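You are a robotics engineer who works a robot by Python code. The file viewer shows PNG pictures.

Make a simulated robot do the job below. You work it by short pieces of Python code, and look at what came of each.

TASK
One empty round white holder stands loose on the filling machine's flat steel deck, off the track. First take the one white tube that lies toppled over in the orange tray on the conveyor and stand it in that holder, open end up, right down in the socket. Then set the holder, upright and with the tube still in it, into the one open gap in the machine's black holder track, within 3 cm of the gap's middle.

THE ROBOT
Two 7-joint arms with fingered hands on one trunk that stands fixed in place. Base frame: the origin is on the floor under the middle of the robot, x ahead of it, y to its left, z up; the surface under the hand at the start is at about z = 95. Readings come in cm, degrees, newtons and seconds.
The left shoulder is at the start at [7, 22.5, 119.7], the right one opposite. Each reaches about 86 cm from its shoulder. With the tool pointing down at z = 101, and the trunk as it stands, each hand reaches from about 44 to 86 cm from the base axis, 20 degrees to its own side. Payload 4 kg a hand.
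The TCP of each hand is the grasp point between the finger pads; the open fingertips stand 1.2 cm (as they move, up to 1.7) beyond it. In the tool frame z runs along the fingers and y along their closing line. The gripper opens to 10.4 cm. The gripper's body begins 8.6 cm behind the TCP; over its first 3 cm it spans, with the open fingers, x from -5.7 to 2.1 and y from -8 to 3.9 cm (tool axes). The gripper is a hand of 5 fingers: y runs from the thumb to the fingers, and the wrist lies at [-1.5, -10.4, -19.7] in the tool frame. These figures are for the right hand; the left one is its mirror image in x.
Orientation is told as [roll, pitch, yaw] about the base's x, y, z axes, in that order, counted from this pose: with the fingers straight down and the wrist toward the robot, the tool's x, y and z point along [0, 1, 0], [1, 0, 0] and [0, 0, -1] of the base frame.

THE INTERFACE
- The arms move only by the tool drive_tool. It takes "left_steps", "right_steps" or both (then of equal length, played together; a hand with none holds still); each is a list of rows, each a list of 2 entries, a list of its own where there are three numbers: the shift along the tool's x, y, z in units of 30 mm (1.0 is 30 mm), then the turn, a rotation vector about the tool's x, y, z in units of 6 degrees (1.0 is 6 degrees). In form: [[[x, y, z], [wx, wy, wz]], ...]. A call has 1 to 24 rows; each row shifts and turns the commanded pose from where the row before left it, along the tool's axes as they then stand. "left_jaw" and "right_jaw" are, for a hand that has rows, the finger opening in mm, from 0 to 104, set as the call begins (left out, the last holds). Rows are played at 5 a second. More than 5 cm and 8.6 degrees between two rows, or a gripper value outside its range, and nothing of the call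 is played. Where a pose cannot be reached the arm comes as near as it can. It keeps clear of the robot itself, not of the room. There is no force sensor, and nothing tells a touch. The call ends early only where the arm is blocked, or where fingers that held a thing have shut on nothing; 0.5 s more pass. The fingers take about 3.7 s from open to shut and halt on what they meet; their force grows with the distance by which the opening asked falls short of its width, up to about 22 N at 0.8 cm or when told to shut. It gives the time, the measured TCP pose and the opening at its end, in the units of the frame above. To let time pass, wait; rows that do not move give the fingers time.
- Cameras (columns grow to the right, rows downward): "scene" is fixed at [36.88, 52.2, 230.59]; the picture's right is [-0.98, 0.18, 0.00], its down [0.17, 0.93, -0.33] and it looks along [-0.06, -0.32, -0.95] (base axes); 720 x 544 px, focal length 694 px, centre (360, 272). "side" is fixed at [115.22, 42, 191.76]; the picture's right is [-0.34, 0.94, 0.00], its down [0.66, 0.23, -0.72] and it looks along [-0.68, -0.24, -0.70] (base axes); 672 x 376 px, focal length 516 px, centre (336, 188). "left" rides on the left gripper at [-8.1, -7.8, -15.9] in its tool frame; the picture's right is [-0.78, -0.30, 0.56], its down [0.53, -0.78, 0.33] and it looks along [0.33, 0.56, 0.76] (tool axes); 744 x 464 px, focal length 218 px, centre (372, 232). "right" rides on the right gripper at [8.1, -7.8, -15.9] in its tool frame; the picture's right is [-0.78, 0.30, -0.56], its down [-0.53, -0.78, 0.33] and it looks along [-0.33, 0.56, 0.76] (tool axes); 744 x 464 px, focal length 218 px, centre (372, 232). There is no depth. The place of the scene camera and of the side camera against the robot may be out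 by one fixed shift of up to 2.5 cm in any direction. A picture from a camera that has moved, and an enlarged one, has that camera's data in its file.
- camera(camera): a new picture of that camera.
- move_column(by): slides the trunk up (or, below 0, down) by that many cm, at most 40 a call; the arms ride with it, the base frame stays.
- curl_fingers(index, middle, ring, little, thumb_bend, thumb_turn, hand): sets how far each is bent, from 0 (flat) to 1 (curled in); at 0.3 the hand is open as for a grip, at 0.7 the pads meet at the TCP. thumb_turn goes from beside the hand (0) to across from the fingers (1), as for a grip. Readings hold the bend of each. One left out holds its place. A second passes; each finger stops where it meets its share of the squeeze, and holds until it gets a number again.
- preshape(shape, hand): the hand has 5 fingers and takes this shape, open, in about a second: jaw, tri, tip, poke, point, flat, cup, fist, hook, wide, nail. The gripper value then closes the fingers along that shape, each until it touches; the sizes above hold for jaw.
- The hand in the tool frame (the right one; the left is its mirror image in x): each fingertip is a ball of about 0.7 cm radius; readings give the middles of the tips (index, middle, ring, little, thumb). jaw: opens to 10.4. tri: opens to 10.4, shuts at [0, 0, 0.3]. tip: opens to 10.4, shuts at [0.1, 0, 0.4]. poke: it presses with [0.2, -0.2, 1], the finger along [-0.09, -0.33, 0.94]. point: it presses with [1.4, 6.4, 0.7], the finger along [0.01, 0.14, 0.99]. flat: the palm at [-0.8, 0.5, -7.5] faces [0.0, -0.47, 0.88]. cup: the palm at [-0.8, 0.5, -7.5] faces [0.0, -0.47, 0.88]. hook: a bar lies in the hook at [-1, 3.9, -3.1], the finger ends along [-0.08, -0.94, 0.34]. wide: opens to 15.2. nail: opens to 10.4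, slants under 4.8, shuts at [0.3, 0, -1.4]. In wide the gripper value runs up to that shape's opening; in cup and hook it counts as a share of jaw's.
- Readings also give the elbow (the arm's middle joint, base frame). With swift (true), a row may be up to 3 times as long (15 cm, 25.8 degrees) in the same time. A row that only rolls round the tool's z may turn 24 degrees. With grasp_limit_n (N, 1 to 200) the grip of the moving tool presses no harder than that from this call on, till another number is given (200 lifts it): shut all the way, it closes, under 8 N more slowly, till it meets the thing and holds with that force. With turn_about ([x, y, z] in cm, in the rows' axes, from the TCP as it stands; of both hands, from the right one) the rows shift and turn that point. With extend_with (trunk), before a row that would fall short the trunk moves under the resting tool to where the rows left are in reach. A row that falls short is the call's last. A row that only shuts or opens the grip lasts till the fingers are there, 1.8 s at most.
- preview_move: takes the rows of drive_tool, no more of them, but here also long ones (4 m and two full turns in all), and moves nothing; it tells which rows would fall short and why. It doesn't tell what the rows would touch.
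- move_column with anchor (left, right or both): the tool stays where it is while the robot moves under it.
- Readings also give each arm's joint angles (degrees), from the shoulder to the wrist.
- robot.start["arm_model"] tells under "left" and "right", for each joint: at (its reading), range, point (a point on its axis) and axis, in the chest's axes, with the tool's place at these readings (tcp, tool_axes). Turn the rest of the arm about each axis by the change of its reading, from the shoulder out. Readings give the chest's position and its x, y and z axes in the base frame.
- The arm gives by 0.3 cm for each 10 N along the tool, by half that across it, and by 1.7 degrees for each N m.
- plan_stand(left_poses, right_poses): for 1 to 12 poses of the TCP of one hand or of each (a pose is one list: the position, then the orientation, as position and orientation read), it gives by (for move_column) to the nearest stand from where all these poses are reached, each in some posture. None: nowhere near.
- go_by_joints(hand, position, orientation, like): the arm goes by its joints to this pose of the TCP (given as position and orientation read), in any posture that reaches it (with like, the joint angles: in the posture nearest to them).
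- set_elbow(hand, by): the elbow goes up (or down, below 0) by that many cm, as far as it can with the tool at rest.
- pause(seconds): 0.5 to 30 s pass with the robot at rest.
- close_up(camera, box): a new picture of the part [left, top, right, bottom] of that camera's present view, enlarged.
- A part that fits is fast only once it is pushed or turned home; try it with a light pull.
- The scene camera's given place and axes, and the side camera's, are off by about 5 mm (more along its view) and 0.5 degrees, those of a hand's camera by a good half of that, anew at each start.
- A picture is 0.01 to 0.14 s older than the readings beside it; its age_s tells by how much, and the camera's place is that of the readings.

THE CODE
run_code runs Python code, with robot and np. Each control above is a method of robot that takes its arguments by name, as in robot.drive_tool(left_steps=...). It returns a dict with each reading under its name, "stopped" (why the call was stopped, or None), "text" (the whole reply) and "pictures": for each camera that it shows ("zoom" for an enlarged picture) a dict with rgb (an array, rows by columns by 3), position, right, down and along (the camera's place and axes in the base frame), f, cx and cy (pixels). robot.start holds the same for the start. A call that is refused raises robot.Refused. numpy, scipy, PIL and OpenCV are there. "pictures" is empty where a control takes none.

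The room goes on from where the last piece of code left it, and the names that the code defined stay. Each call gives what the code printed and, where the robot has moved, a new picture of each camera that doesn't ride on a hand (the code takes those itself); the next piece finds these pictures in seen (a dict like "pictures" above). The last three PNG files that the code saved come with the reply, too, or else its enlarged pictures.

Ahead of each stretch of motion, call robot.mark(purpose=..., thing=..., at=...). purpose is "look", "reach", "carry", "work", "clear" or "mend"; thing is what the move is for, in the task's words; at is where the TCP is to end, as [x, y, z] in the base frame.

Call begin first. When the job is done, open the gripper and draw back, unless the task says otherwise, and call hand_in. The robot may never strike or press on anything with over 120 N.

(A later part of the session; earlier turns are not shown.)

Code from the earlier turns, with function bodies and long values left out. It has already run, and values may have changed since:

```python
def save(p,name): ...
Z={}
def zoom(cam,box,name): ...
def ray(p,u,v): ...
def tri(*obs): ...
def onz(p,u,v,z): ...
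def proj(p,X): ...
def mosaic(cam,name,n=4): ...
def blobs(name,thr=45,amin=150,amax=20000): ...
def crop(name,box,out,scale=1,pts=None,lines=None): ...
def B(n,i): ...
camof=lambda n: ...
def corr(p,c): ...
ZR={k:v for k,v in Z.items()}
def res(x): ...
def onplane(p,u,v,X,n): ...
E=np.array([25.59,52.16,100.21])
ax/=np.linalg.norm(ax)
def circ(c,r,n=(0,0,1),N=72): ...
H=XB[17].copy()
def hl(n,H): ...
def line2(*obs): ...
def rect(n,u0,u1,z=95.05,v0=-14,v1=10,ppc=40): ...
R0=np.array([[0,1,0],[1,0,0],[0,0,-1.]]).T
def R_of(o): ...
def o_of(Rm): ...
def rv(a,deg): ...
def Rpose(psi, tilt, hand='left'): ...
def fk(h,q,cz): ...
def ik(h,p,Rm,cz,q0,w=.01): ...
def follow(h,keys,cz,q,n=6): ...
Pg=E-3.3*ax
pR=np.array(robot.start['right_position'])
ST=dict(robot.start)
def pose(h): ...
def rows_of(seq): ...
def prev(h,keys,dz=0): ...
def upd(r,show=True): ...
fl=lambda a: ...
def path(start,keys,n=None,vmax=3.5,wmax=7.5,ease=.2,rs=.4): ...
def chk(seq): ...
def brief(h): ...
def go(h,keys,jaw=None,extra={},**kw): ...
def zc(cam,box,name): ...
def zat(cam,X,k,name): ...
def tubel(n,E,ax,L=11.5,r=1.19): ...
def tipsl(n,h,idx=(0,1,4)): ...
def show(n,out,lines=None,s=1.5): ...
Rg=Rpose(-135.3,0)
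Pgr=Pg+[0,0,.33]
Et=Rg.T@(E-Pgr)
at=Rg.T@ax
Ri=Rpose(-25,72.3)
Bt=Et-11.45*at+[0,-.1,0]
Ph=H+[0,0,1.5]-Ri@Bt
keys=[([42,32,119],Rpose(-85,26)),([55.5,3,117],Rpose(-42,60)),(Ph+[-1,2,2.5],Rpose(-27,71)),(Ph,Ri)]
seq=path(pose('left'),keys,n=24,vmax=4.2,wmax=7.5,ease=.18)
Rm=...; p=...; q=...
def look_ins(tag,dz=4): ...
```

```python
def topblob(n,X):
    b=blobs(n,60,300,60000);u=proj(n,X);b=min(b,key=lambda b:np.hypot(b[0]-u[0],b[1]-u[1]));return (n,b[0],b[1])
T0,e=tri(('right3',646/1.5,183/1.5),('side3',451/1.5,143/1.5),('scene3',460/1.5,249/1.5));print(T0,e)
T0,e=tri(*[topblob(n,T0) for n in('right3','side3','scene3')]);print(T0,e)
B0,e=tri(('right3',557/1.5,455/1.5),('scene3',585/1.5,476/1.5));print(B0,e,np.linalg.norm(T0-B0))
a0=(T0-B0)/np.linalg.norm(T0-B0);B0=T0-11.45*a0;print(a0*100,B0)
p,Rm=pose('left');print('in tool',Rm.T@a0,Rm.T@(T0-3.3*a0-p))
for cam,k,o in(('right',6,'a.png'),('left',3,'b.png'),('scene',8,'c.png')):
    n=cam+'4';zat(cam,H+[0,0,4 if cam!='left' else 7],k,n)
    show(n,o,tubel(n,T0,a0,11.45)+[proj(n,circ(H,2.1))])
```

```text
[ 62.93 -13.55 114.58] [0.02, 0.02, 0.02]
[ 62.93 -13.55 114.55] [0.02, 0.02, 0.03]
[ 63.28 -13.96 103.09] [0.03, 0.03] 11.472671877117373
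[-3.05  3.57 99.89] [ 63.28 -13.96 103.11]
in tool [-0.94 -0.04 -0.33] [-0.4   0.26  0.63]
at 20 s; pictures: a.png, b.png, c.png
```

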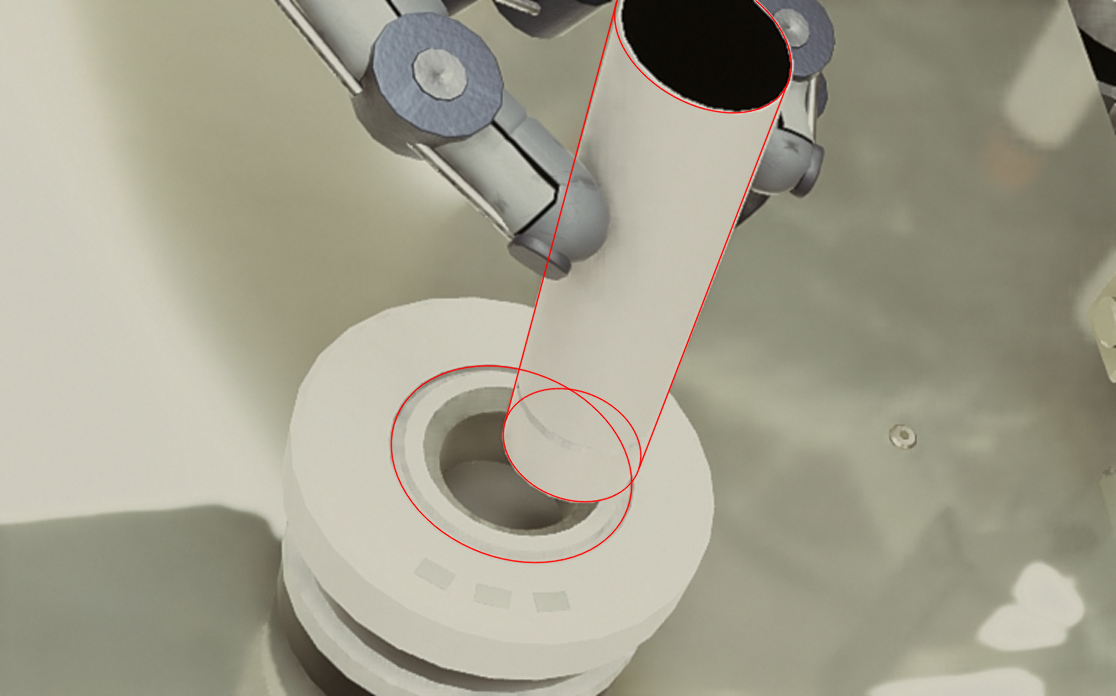

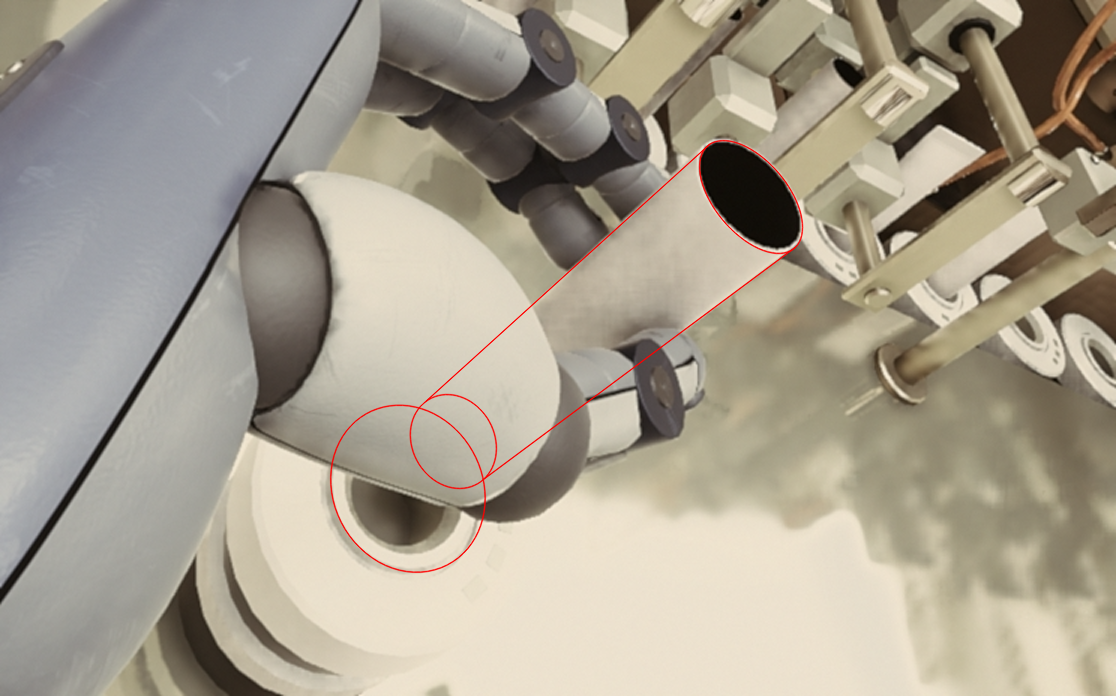

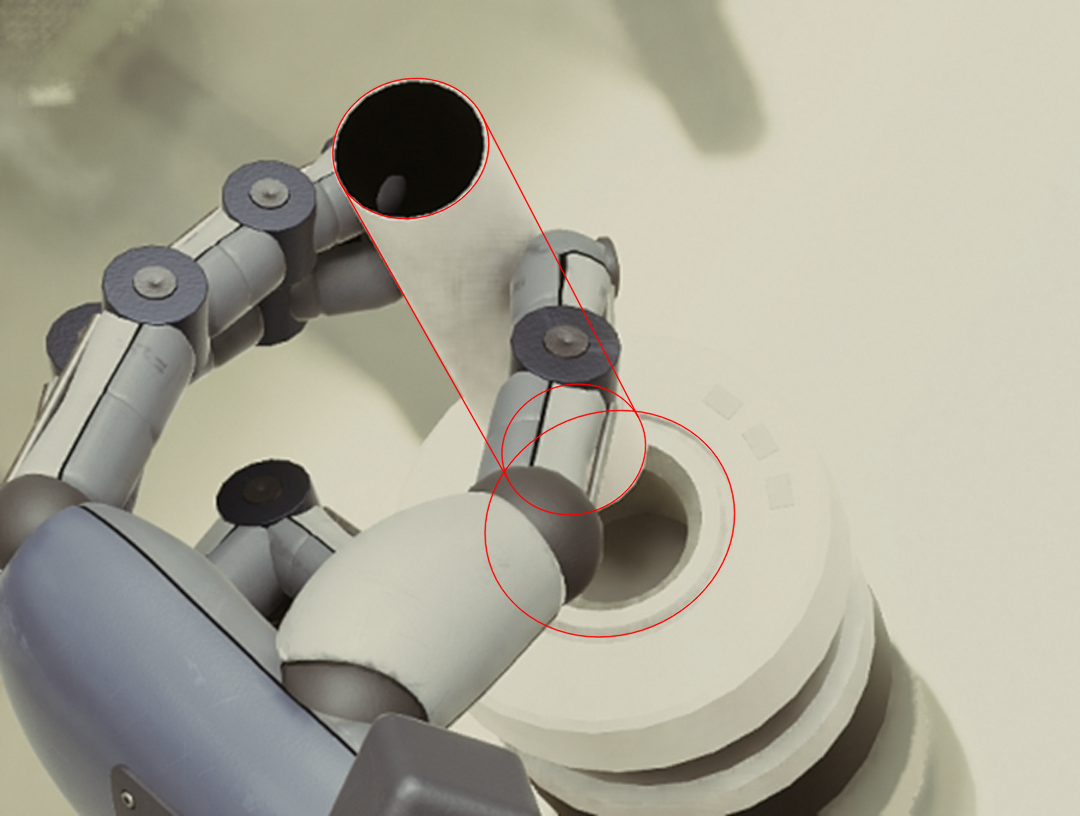

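```python
p,Rm=pose('left');at=Rm.T@a0;Bt=Rm.T@(B0-p)
w=np.cross(a0,[0,0,1]);Ri=rv(w,np.degrees(np.arcsin(np.linalg.norm(w))))@Rm
go('left',[(H+[0,0,.25]-Ri@Bt,Ri)],n=3,ease=.3)
def meas(tag):
    p,Rm=pose('left');Tm=p+Rm@(Bt+11.45*at)
    for cam,k in(('right',4),('side',6),('scene',7)): zat(cam,(H+Tm)/2,k,cam+tag)
    T,e=tri(*[topblob(c+tag,Tm) for c in('right','side','scene')]);print('top',T,e,'model',Tm)
    for c,o in(('right','a.png'),('scene','b.png'),('side','c.png')):
        n=c+tag;show(n,o,tubel(n,np.r_[H[:2],T[2]],np.array([0,0,1.]),11.45)+[proj(n,circ(H,2.1))])
    return T
T1=meas('5')
```

```text
3 rows, max 0.5452170719110769 1.2310285069290257
t 20.9 stopped None {'position': [63.32, -12.35, 110.0], 'orientation': [-71.0, 2.6, -24.9], 'grip_width': 1.72, 'shape': 'tri', 'bend': [0.63, 0.64, 1.0, 1.0, 0.62, 1.0], 'fingertips': [[-0.88, 1.53, 0.57], [0.95, 1.6, 0.25], [2.45, -0.47, -6.58], [3.75, -0.61, -6.98], [0.03, -1.83, 0.3]], 'joint angles': [55.1, 5.5, -51.0, 48.3, 111.0, -47.7, 3.9], 'elbow': [34.97, 24.0, 118.01]} chest [-0.16, 0.05, 135.58]
err [0.17 0.07 0.02] [-0.04  0.18  0.28]
top [ 63.14 -13.12 113.5 ] [0.02, 0.01, 0.02] model [ 63.27 -13.12 113.46]
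at 21 s; pictures: scene, side, a.png, b.png, c.png
```

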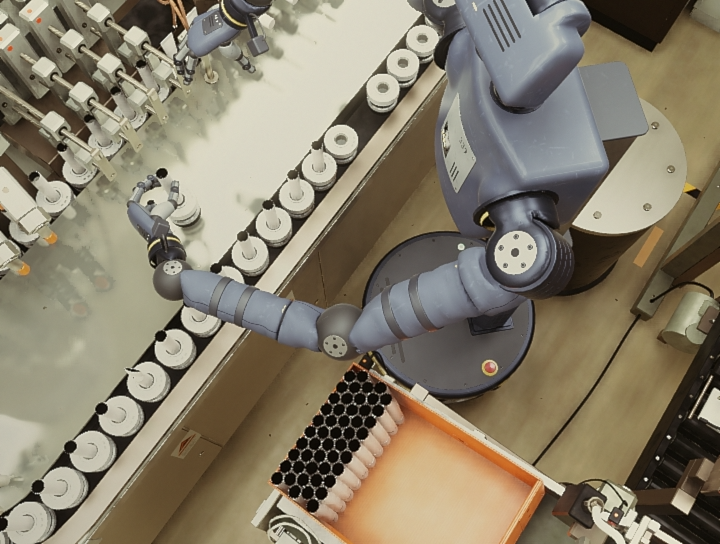

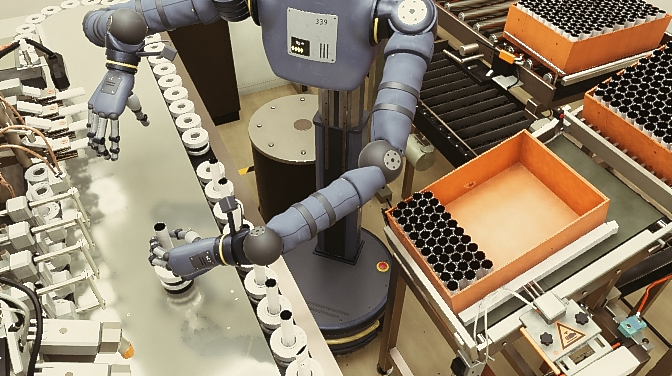

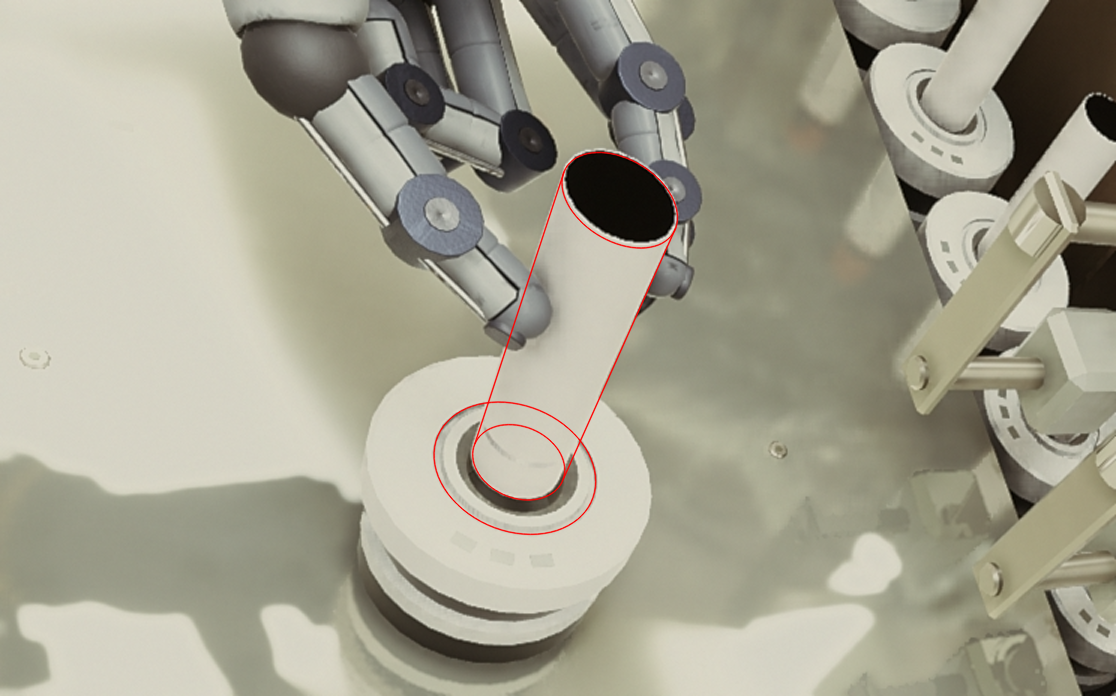

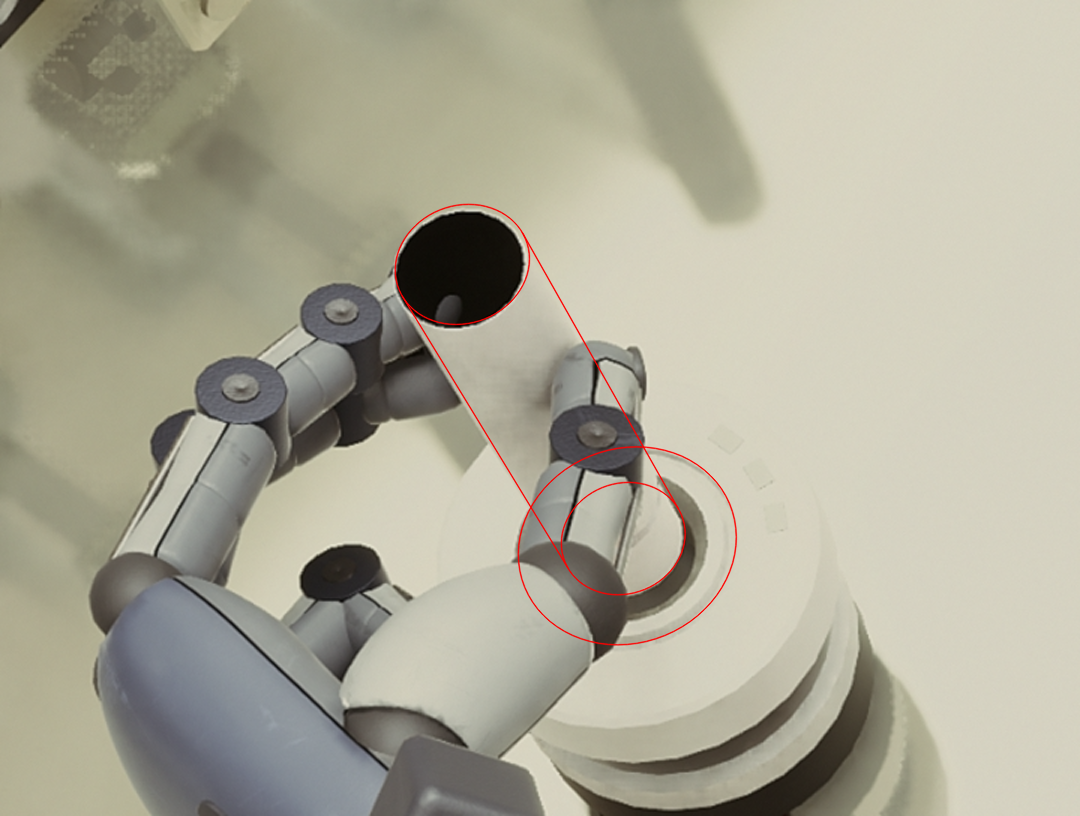

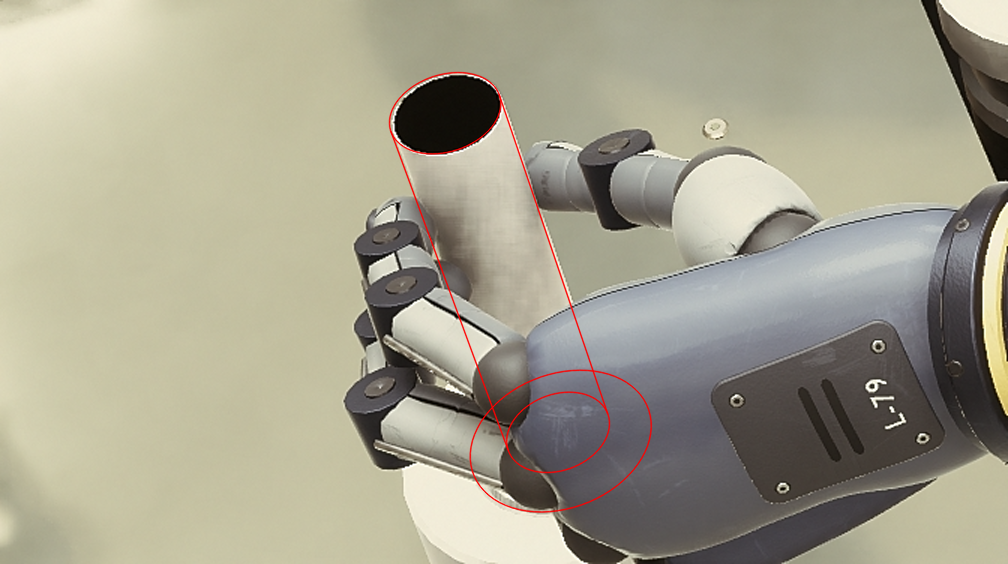

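```python
p,Rm=pose('left')
go('left',[(p+[-.03,-.04,-2.7],Rm)],n=6,ease=.25)
T2=meas('6')
```

```text
6 rows, max 0.5812141857548115 0.0
t 22.2 stopped None {'position': [63.24, -12.46, 107.56], 'orientation': [-71.1, 2.5, -25.1], 'grip_width': 1.72, 'shape': 'tri', 'bend': [0.63, 0.64, 1.0, 1.0, 0.62, 1.0], 'fingertips': [[-0.88, 1.53, 0.57], [0.95, 1.6, 0.25], [2.45, -0.47, -6.58], [3.75, -0.61, -6.98], [0.03, -1.83, 0.3]], 'joint angles': [53.8, 3.1, -49.3, 43.1, 111.8, -48.8, -1.6], 'elbow': [34.52, 22.86, 117.29]} chest [-0.18, 0.06, 135.59]
err [-0.05 -0.07  0.26] [-0.13 -0.05 -0.2 ]
top [ 63.12 -13.31 110.96] [0.01, 0.01, 0.02] model [ 63.18 -13.22 111.02]
at 22 s; pictures: scene, side, a.png, b.png, c.png
```

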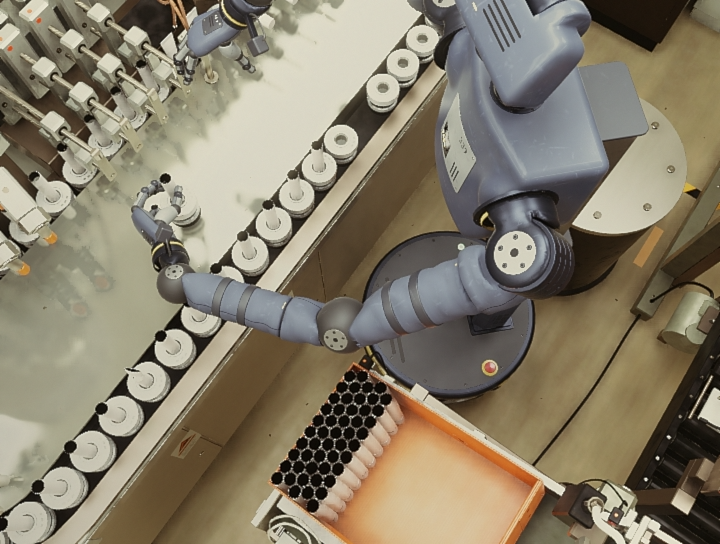

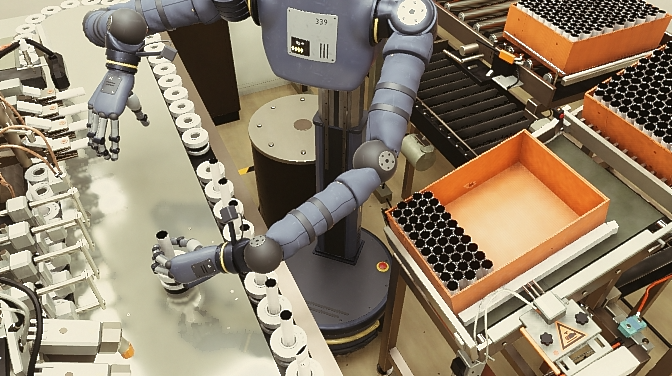

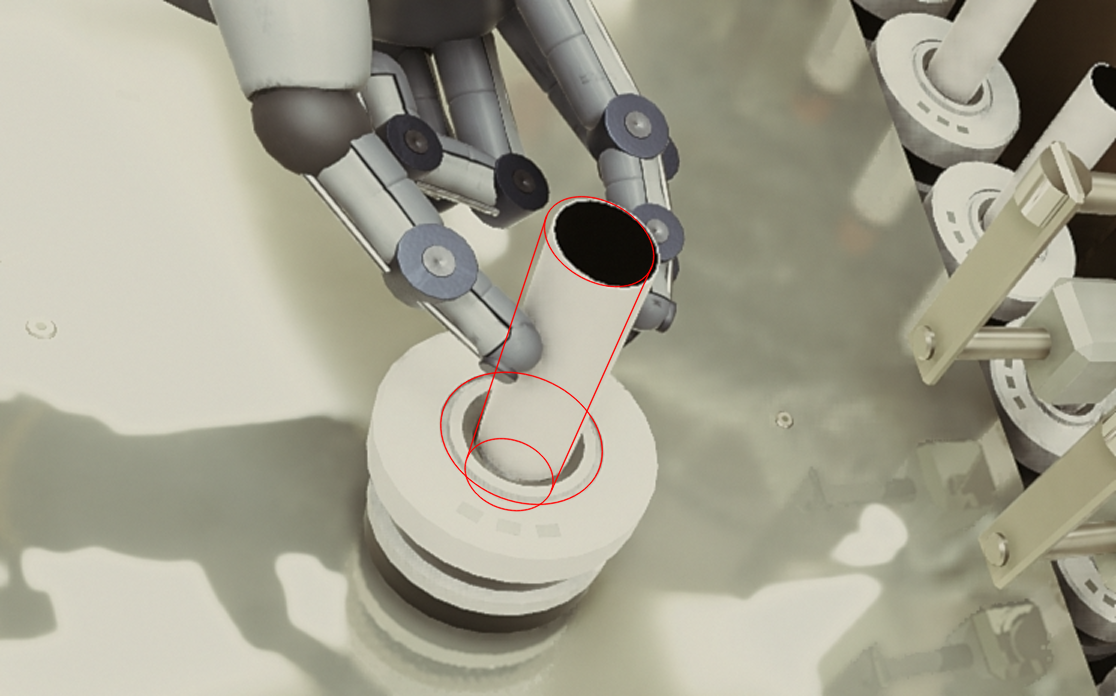

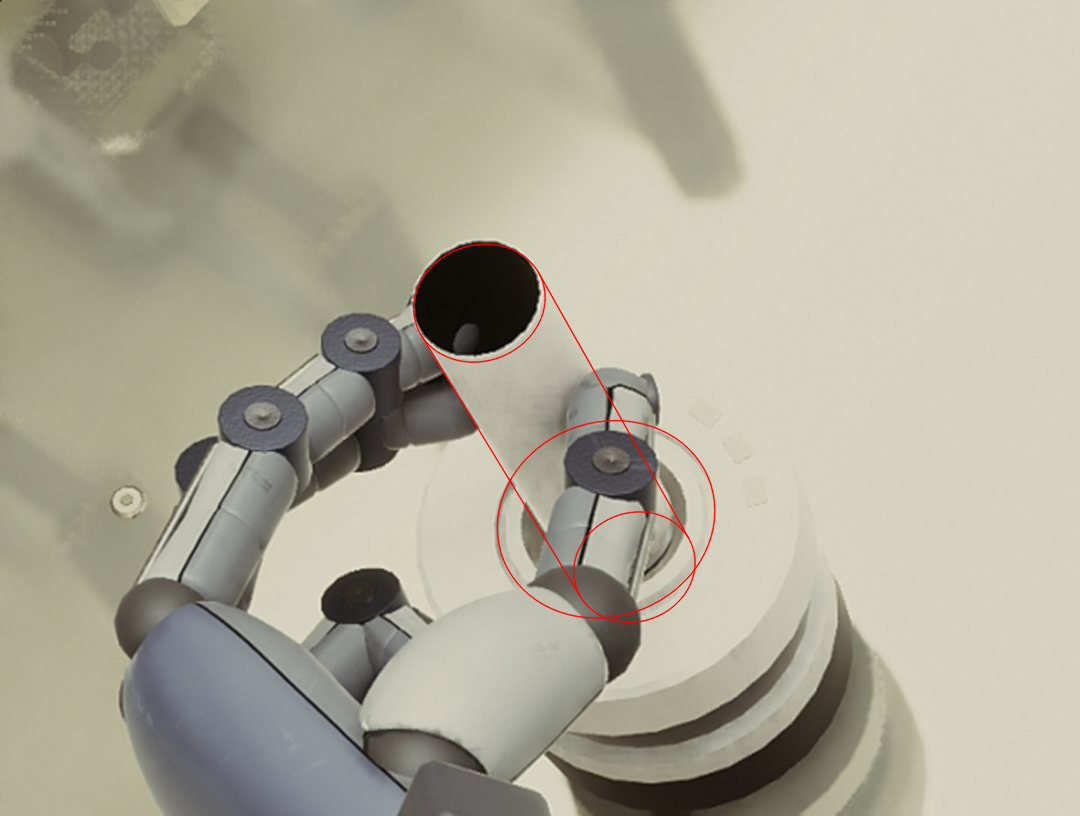

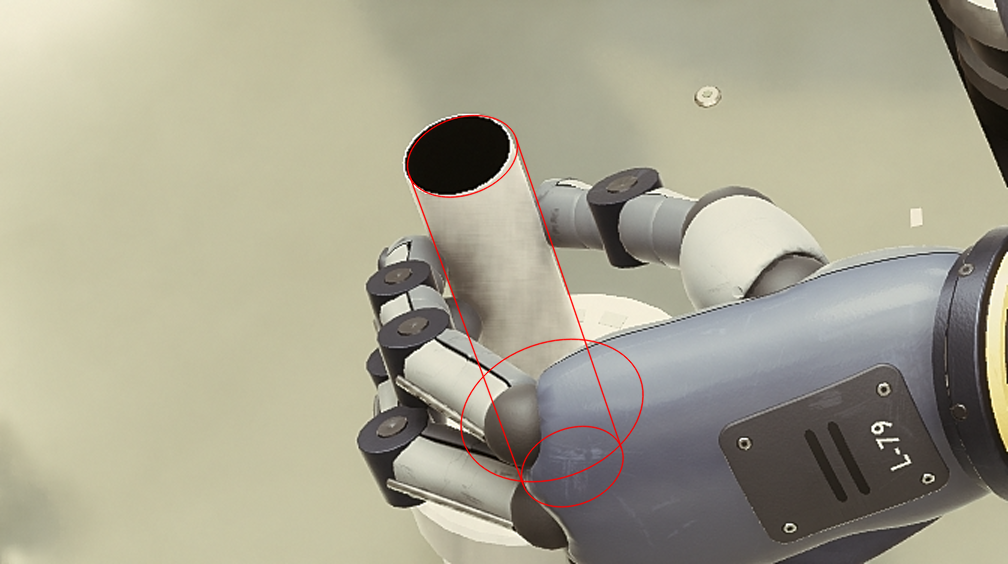

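```python
p3=np.array([63.1,-12.9,111.07]);R3=R_of([-72,0,-25.2]);off=np.array([-.3,.3,.3])
for nm,r_,s_ in [('thumb IP face',(466,205),(577,394)),('index PIP face',(680,57),(269,349)),('index DIP face',(704,174),(354,283)),('ring PIP face',(561,127),(350,505)),('thumb MCP',(326,48),(556,539)),('thumb tip',(550,300),(575,345))]:
    X,e=tri(('right3',r_[0]/1.5,r_[1]/1.5),('scene3',s_[0]/1.5,s_[1]/1.5));print(nm,R3.T@(X-p3)-off,e)
X,e=tri(('side3',492/1.5,317/1.5),('scene3',187/1.5,535/1.5));print('index MCP',R3.T@(X-p3)-off,e)
zat('right',p3+R3@[0,0,-5]+[0,0,-3.5],3,'r7');show('r7','a.png')
```

```text
thumb IP face [-0.75 -2.77 -1.7 ] [0.01, 0.01]
index PIP face [-1.84  3.04 -3.45] [0.01, 0.01]
index DIP face [-1.66  2.35 -1.01] [0.03, 0.03]
ring PIP face [ 2.25  1.9  -3.66] [0.03, 0.03]
thumb MCP [-0.27 -3.68 -5.15] [0.08, 0.08]
thumb tip [ 0.16 -1.65  0.37] [0.06, 0.06]
index MCP [-1.13  2.84 -8.  ] [0.09, 0.09]
at 22 s; pictures: a.png
```

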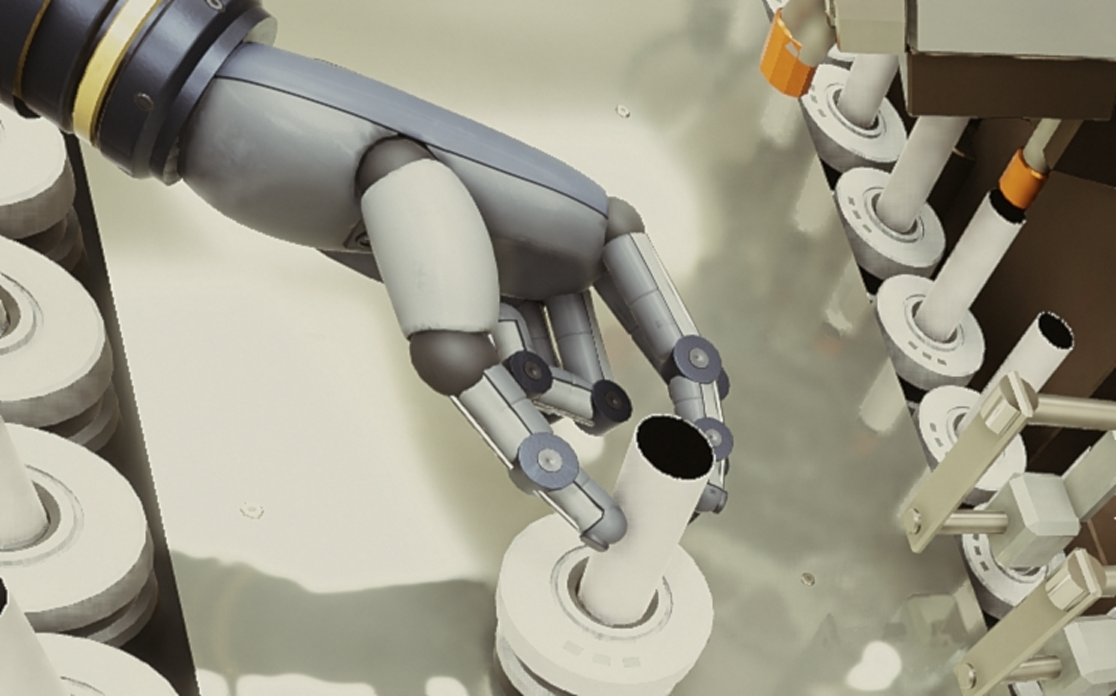

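```python
def Rhold(psi): return rv([0,0,1],psi)@rv([0,1,0],2.3)@Rpose(0,27,'right')
Rh=Rhold(-45);ct=np.array([0,0,.35])
Pgh=H+[0,0,-.75]-Rh@ct
print([(Pgh+Rh@t-H).round(2) for t in([.9,4.2,.33],[-.92,4.2,.42],[0,-4.3,.27])])
HS=np.array([[.9,5.7,.3,.8],[-.9,5.9,.4,.8],[0,-5.9,.2,.8],[0,-5.9,-2,1.1],[.2,-5.3,-5.3,1.3],[1,5.3,-4,1.1],[1.1,2.8,-8,1.1],[.8,1,-8.6,1.4],[.8,-1,-9.8,1.4],[.5,-3,-10.5,1.6],[-3,2.3,-3.7,1.1],[-2.6,0,-3.6,1.0],[8.1,-8.3,-16.8,2.4]])
def clr(seq,Hc):
    o=[]
    for p,Rm in seq:
        X=p+HS[:,:3]@Rm.T;dr=np.linalg.norm(X[:,:2]-Hc[:2],axis=1)-1.2;dz=np.maximum(X[:,2]-Hc[2]-9.25,0)
        o.append((np.where(dz>0,np.hypot(np.maximum(dr,0),dz),dr)-HS[:,3]).min())
    return np.array(o)
Pph=Pgh-3.5*Rh[:,2]
N=16
sR=path(pose('right'),[(Pgh-11*Rh[:,2]+[-1,-1,0],Rhold(-38)),(Pph,Rh)],n=N,ease=.25);chk(sR)
print(clr(sR+[(Pgh,Rh)],H))
pl,Rl=pose('left');Pl_end=np.array([61,12,118.])
sL=path((pl,Rl),[(pl-4.5*Rl[:,2]+[0,0,.5],Rl),(Pl_end,Rl)],n=N,ease=.25);chk(sL)
t=robot.preview_move(left_steps=rows_of(sL),right_steps=rows_of(sR))['text'];print(t)
assert 'every row is in reach' in t and clr(sR,H).min()>1
robot.mark(purpose='clear',thing='white tube',at=fl(Pl_end))
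upd(robot.drive_tool(left_steps=[[[0,0,0],[0,0,0]]],left_jaw=48),False);brief('left')
assert ST['left_grip_width']>4
robot.mark(purpose='reach',thing='round white holder',at=fl(Pgh))
upd(robot.preshape(shape='tri',hand='right'),False)
upd(robot.drive_tool(left_steps=rows_of(sL),right_steps=rows_of(sR),left_jaw=100,right_jaw=96))
print(Pph,o_of(Rh))
up=np.array([0,0,1.])
for cam,k,o in(('right',2,'a.png'),('scene',6,'b.png'),('side',4,'c.png')):
    n=cam+'8';zat(cam,H+[0,0,3],k,n)
    show(n,o,tubel(n,H+9.22*up,up,9.22)+[proj(n,circ(H-.1*up,3.7))]+tipsl(n,'right'))
```

```text
[array([ 3.54, -2.42, -0.49]), array([ 2.4 , -3.51, -1.4 ]), array([-3.06,  3.01, -0.51])]
16 rows, max 2.268927819855401 5.208459145246347
[16.3  16.11 15.63 14.85 13.73 12.47 11.16  9.84  8.55  7.34  6.32  5.58  4.9   4.38  4.08  3.15  2.79  1.01]
16 rows, max 2.318867424000348 0.0
every row is in reach
left fingertips at the last pose, as now bent (base frame): [[61.9, 10.7, 118.5], [62.2, 11.4, 116.9], [63.4, 18.6, 117.7], [63.5, 19.4, 116.7], [59.1, 12.5, 117.9]]
right fingertips at the last pose, as now bent (base frame): [[66.6, -18.1, 104.2], [65.6, -19.2, 103.4], [64.4, -20.4, 103.0], [62.7, -21.8, 104.0], [57.9, -10.3, 104.5]]
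t 23.7 stopped None {'position': [63.17, -12.54, 107.32], 'orientation': [-71.0, 2.6, -25.0], 'grip_width': 4.77, 'shape': 'tri', 'bend': [0.51, 0.52, 0.96, 0.96, 0.52, 1.0], 'fingertips': [[-0.85, 3.06, 0.4], [0.82, 3.05, 0.38], [2.51, -0.62, -5.65], [3.65, -0.91, -6.2], [0.04, -3.2, 0.31]], 'joint angles': [53.8, 3.1, -49.3, 43.0, 111.8, -48.7, -1.7], 'elbow': [34.52, 22.86, 117.29]} chest [-0.15, 0.05, 135.58]
time: 28.2
left_position: [60.71, 12.11, 117.73]
left_orientation: [-71.0, 2.6, -24.9]
left_grip_width: 9.58
left_shape: tri
left_bend: [0.32, 0.32, 0.95, 0.96, 0.33, 0.98]
left_fingertips: [[-0.82, 5.72, 0.27], [0.79, 5.79, 0.4], [2.51, -0.71, -5.54], [3.65, -0.91, -6.2], [-0.06, -5.82, 0.19]]
left_joint angles: [52.0, 36.3, -41.7, 68.6, 120.7, -64.6, 8.2]
left_elbow: [29.4, 40.96, 120.33]
right_position: [62.14, -14.44, 104.54]
right_orientation: [27.0, 2.4, -45.0]
right_grip_width: 9.5
right_shape: tri
right_bend: [0.32, 0.33, 0.95, 0.96, 0.35, 0.98]
right_fingertips: [[0.85, 5.54, 0.39], [-0.84, 5.5, 0.45], [-2.62, -0.66, -5.69], [-3.69, -0.96, -6.24], [-0.02, -5.6, 0.32]]
right_joint angles: [48.6, 33.4, -59.6, 101.1, -161.7, 82.9, -70.7]
right_elbow: [29.21, -38.99, 117.76]
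left joints allow a turn about the tool's z of: [60.0, -110.0]
right joints allow a turn about the tool's z of: [300.0, -160.0]
trunk travel left (down, up): [-85.2, 8.8]
chest position: [0.06, -0.06, 135.71]
chest axes: [[1.0, 0.0, -0.0003], [0.0, 1.0, -0.0002], [0.0003, 0.0002, 1.0]]
[ 61.95 -14.53 104.41] [ 27.    2.3 -45. ]
at 28 s; pictures: scene, side, a.png, b.png, c.png
```

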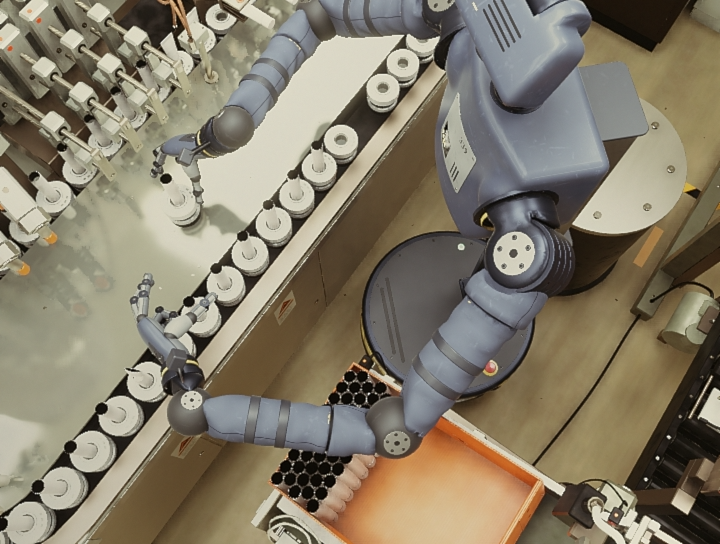

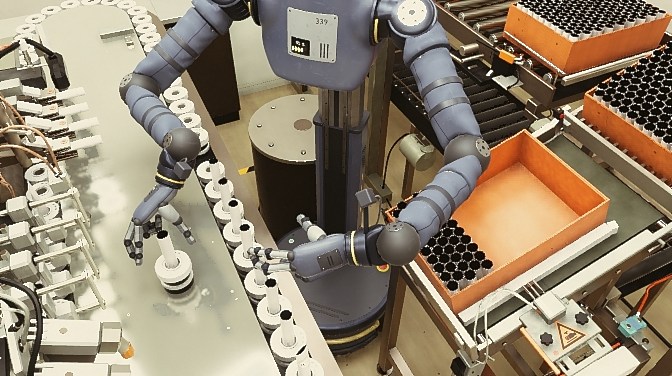

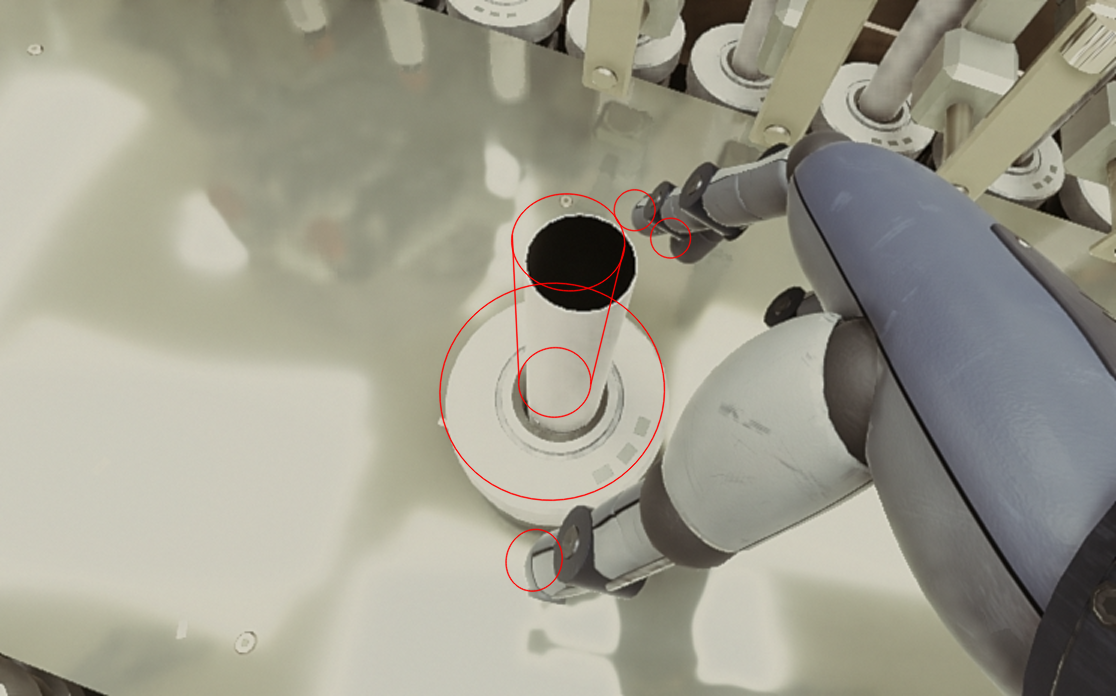

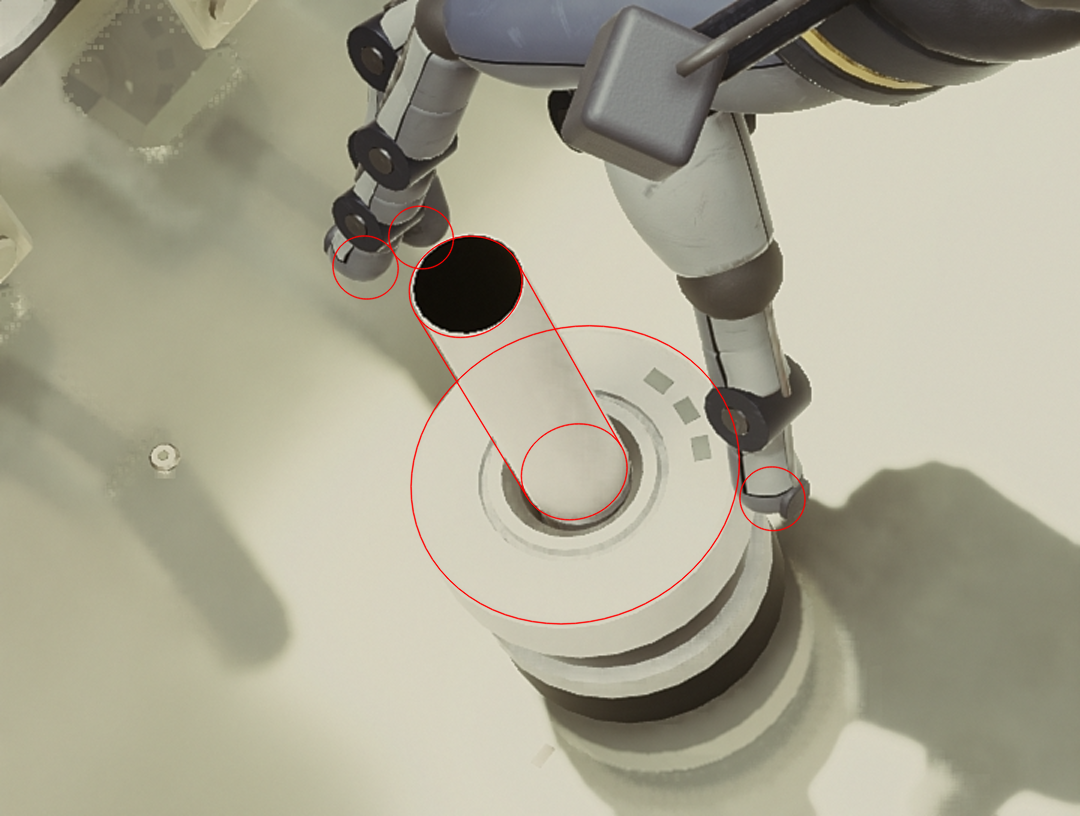

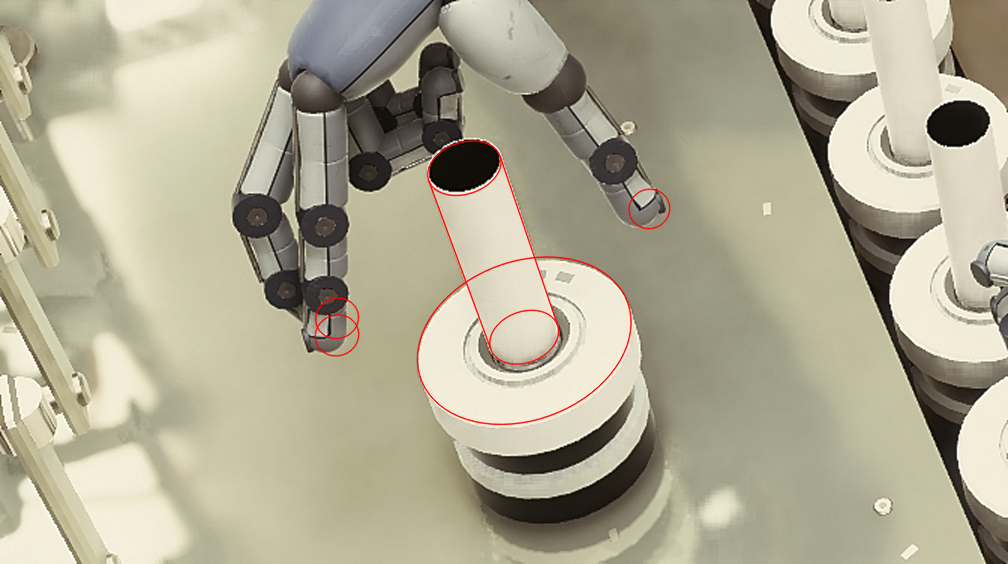

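```python
p,Rm=pose('right');T=p+np.array(ST['right_fingertips'])@Rm.T
print('cam in tool',Rm.T@(ZR['right8']['position']-p),Rm.T@ZR['right8']['along'],'start',R0.T@(ZR['R']['position']-pR))
Xi,e=tri(('scene8',361/1.5,252/1.5),('side8',327/1.5,333/1.5));print(Xi,e,Xi-T[0])
Xt,e=tri(('scene8',772/1.5,484/1.5),('side8',642/1.5,208/1.5));print(Xt,e,Xt-T[4])
zat('left',H+[0,0,4],3,'l8')
show('l8','a.png',tubel('l8',H+9.22*up,up,9.22)+[proj('l8',circ(H-.1*up,3.7))]+[proj('l8',circ(X,.7,X-Z['l8']['position'])) for X in(Xi,Xt)])
```

```text
cam in tool [  7.86  -7.9  -16.05] [-0.33  0.55  0.76] start [  7.93  -7.83 -16.  ]
[ 66.77 -18.06 104.39] [0.01, 0.01] [ 0.05 -0.37  0.04]
[ 58.25 -10.76 104.38] [0.03, 0.03] [-0.02 -0.38 -0.1 ]
at 28 s; pictures: a.png
```

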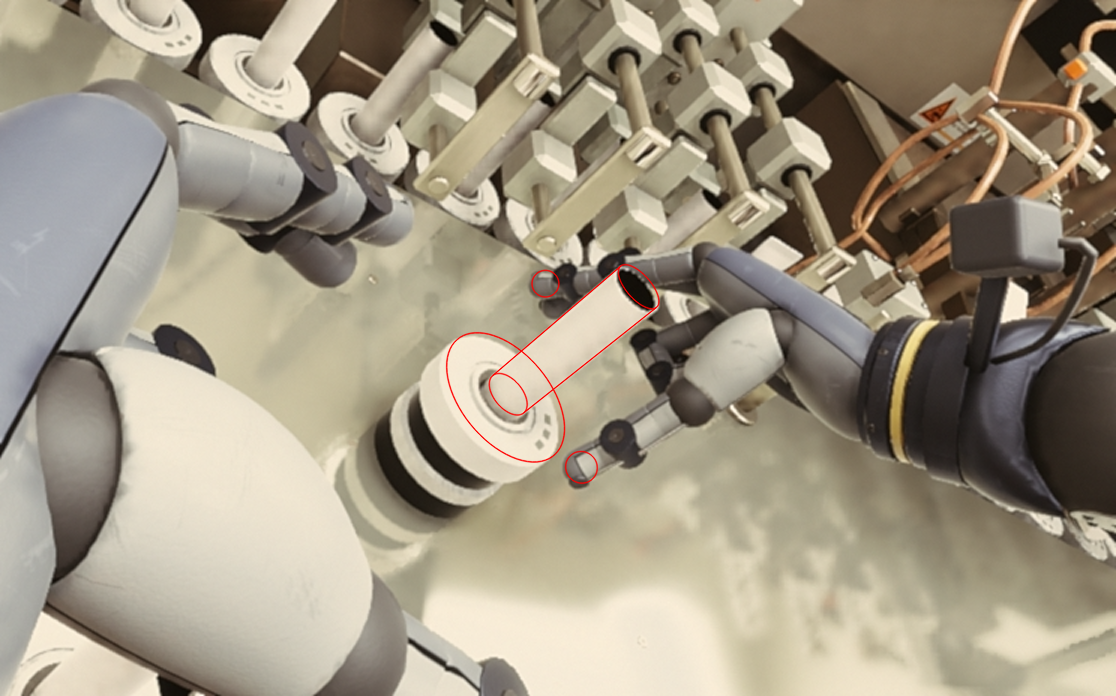

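```python
offR=np.array([0.01,-.37,-.03])
go('right',[(Pgh-offR,Rh)],jaw=88,n=5,ease=.3)
upd(robot.drive_tool(right_steps=[[[0,0,0],[0,0,0]]],right_jaw=0,grasp_limit_n=15),False);brief('right')
for cam,k,o in(('left',4,'a.png'),('scene',6,'b.png'),('side',4,'c.png')):
    n=cam+'9';zat(cam,H+[0,0,3],k,n)
    show(n,o,tubel(n,H+9.22*up,up,9.22)+[proj(n,circ(H-.1*up,3.7))])
_=zc('right',[200,60,560,440],'right9')
```

```text
5 rows, max 0.9977906739634433 0.027425437092903113
t 29.7 stopped None {'position': [62.75, -13.0, 101.34], 'orientation': [27.0, 2.5, -45.1], 'grip_width': 8.8, 'shape': 'tri', 'bend': [0.37, 0.36, 0.95, 0.96, 0.36, 0.98], 'fingertips': [[0.85, 5.0, 0.45], [-0.86, 5.12, 0.36], [-2.54, -0.64, -5.5], [-3.64, -0.76, -6.19], [0.03, -5.15, 0.27]], 'joint angles': [52.6, 32.4, -69.1, 95.9, -161.3, 77.9, -64.2], 'elbow': [30.62, -38.77, 118.37]} chest [0.06, 0.06, 135.64]
err [-0.22 -0.05  0.01] [ 0.14  0.14 -0.1 ]
t 31.4 stopped None {'position': [62.72, -13.0, 101.35], 'orientation': [27.0, 2.4, -45.0], 'grip_width': 6.88, 'shape': 'tri', 'bend': [0.45, 0.45, 0.98, 0.99, 0.42, 0.99], 'fingertips': [[0.9, 3.83, 0.42], [-0.92, 3.84, 0.39], [-2.5, -0.73, -5.97], [-3.54, -0.68, -6.64], [0.04, -4.28, 0.34]], 'joint angles': [52.6, 32.4, -69.1, 95.9, -161.3, 77.9, -64.2], 'elbow': [30.62, -38.77, 118.37]} chest [0.03, 0.06, 135.65]
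at 31 s; pictures: scene, side, a.png, b.png, c.png
```

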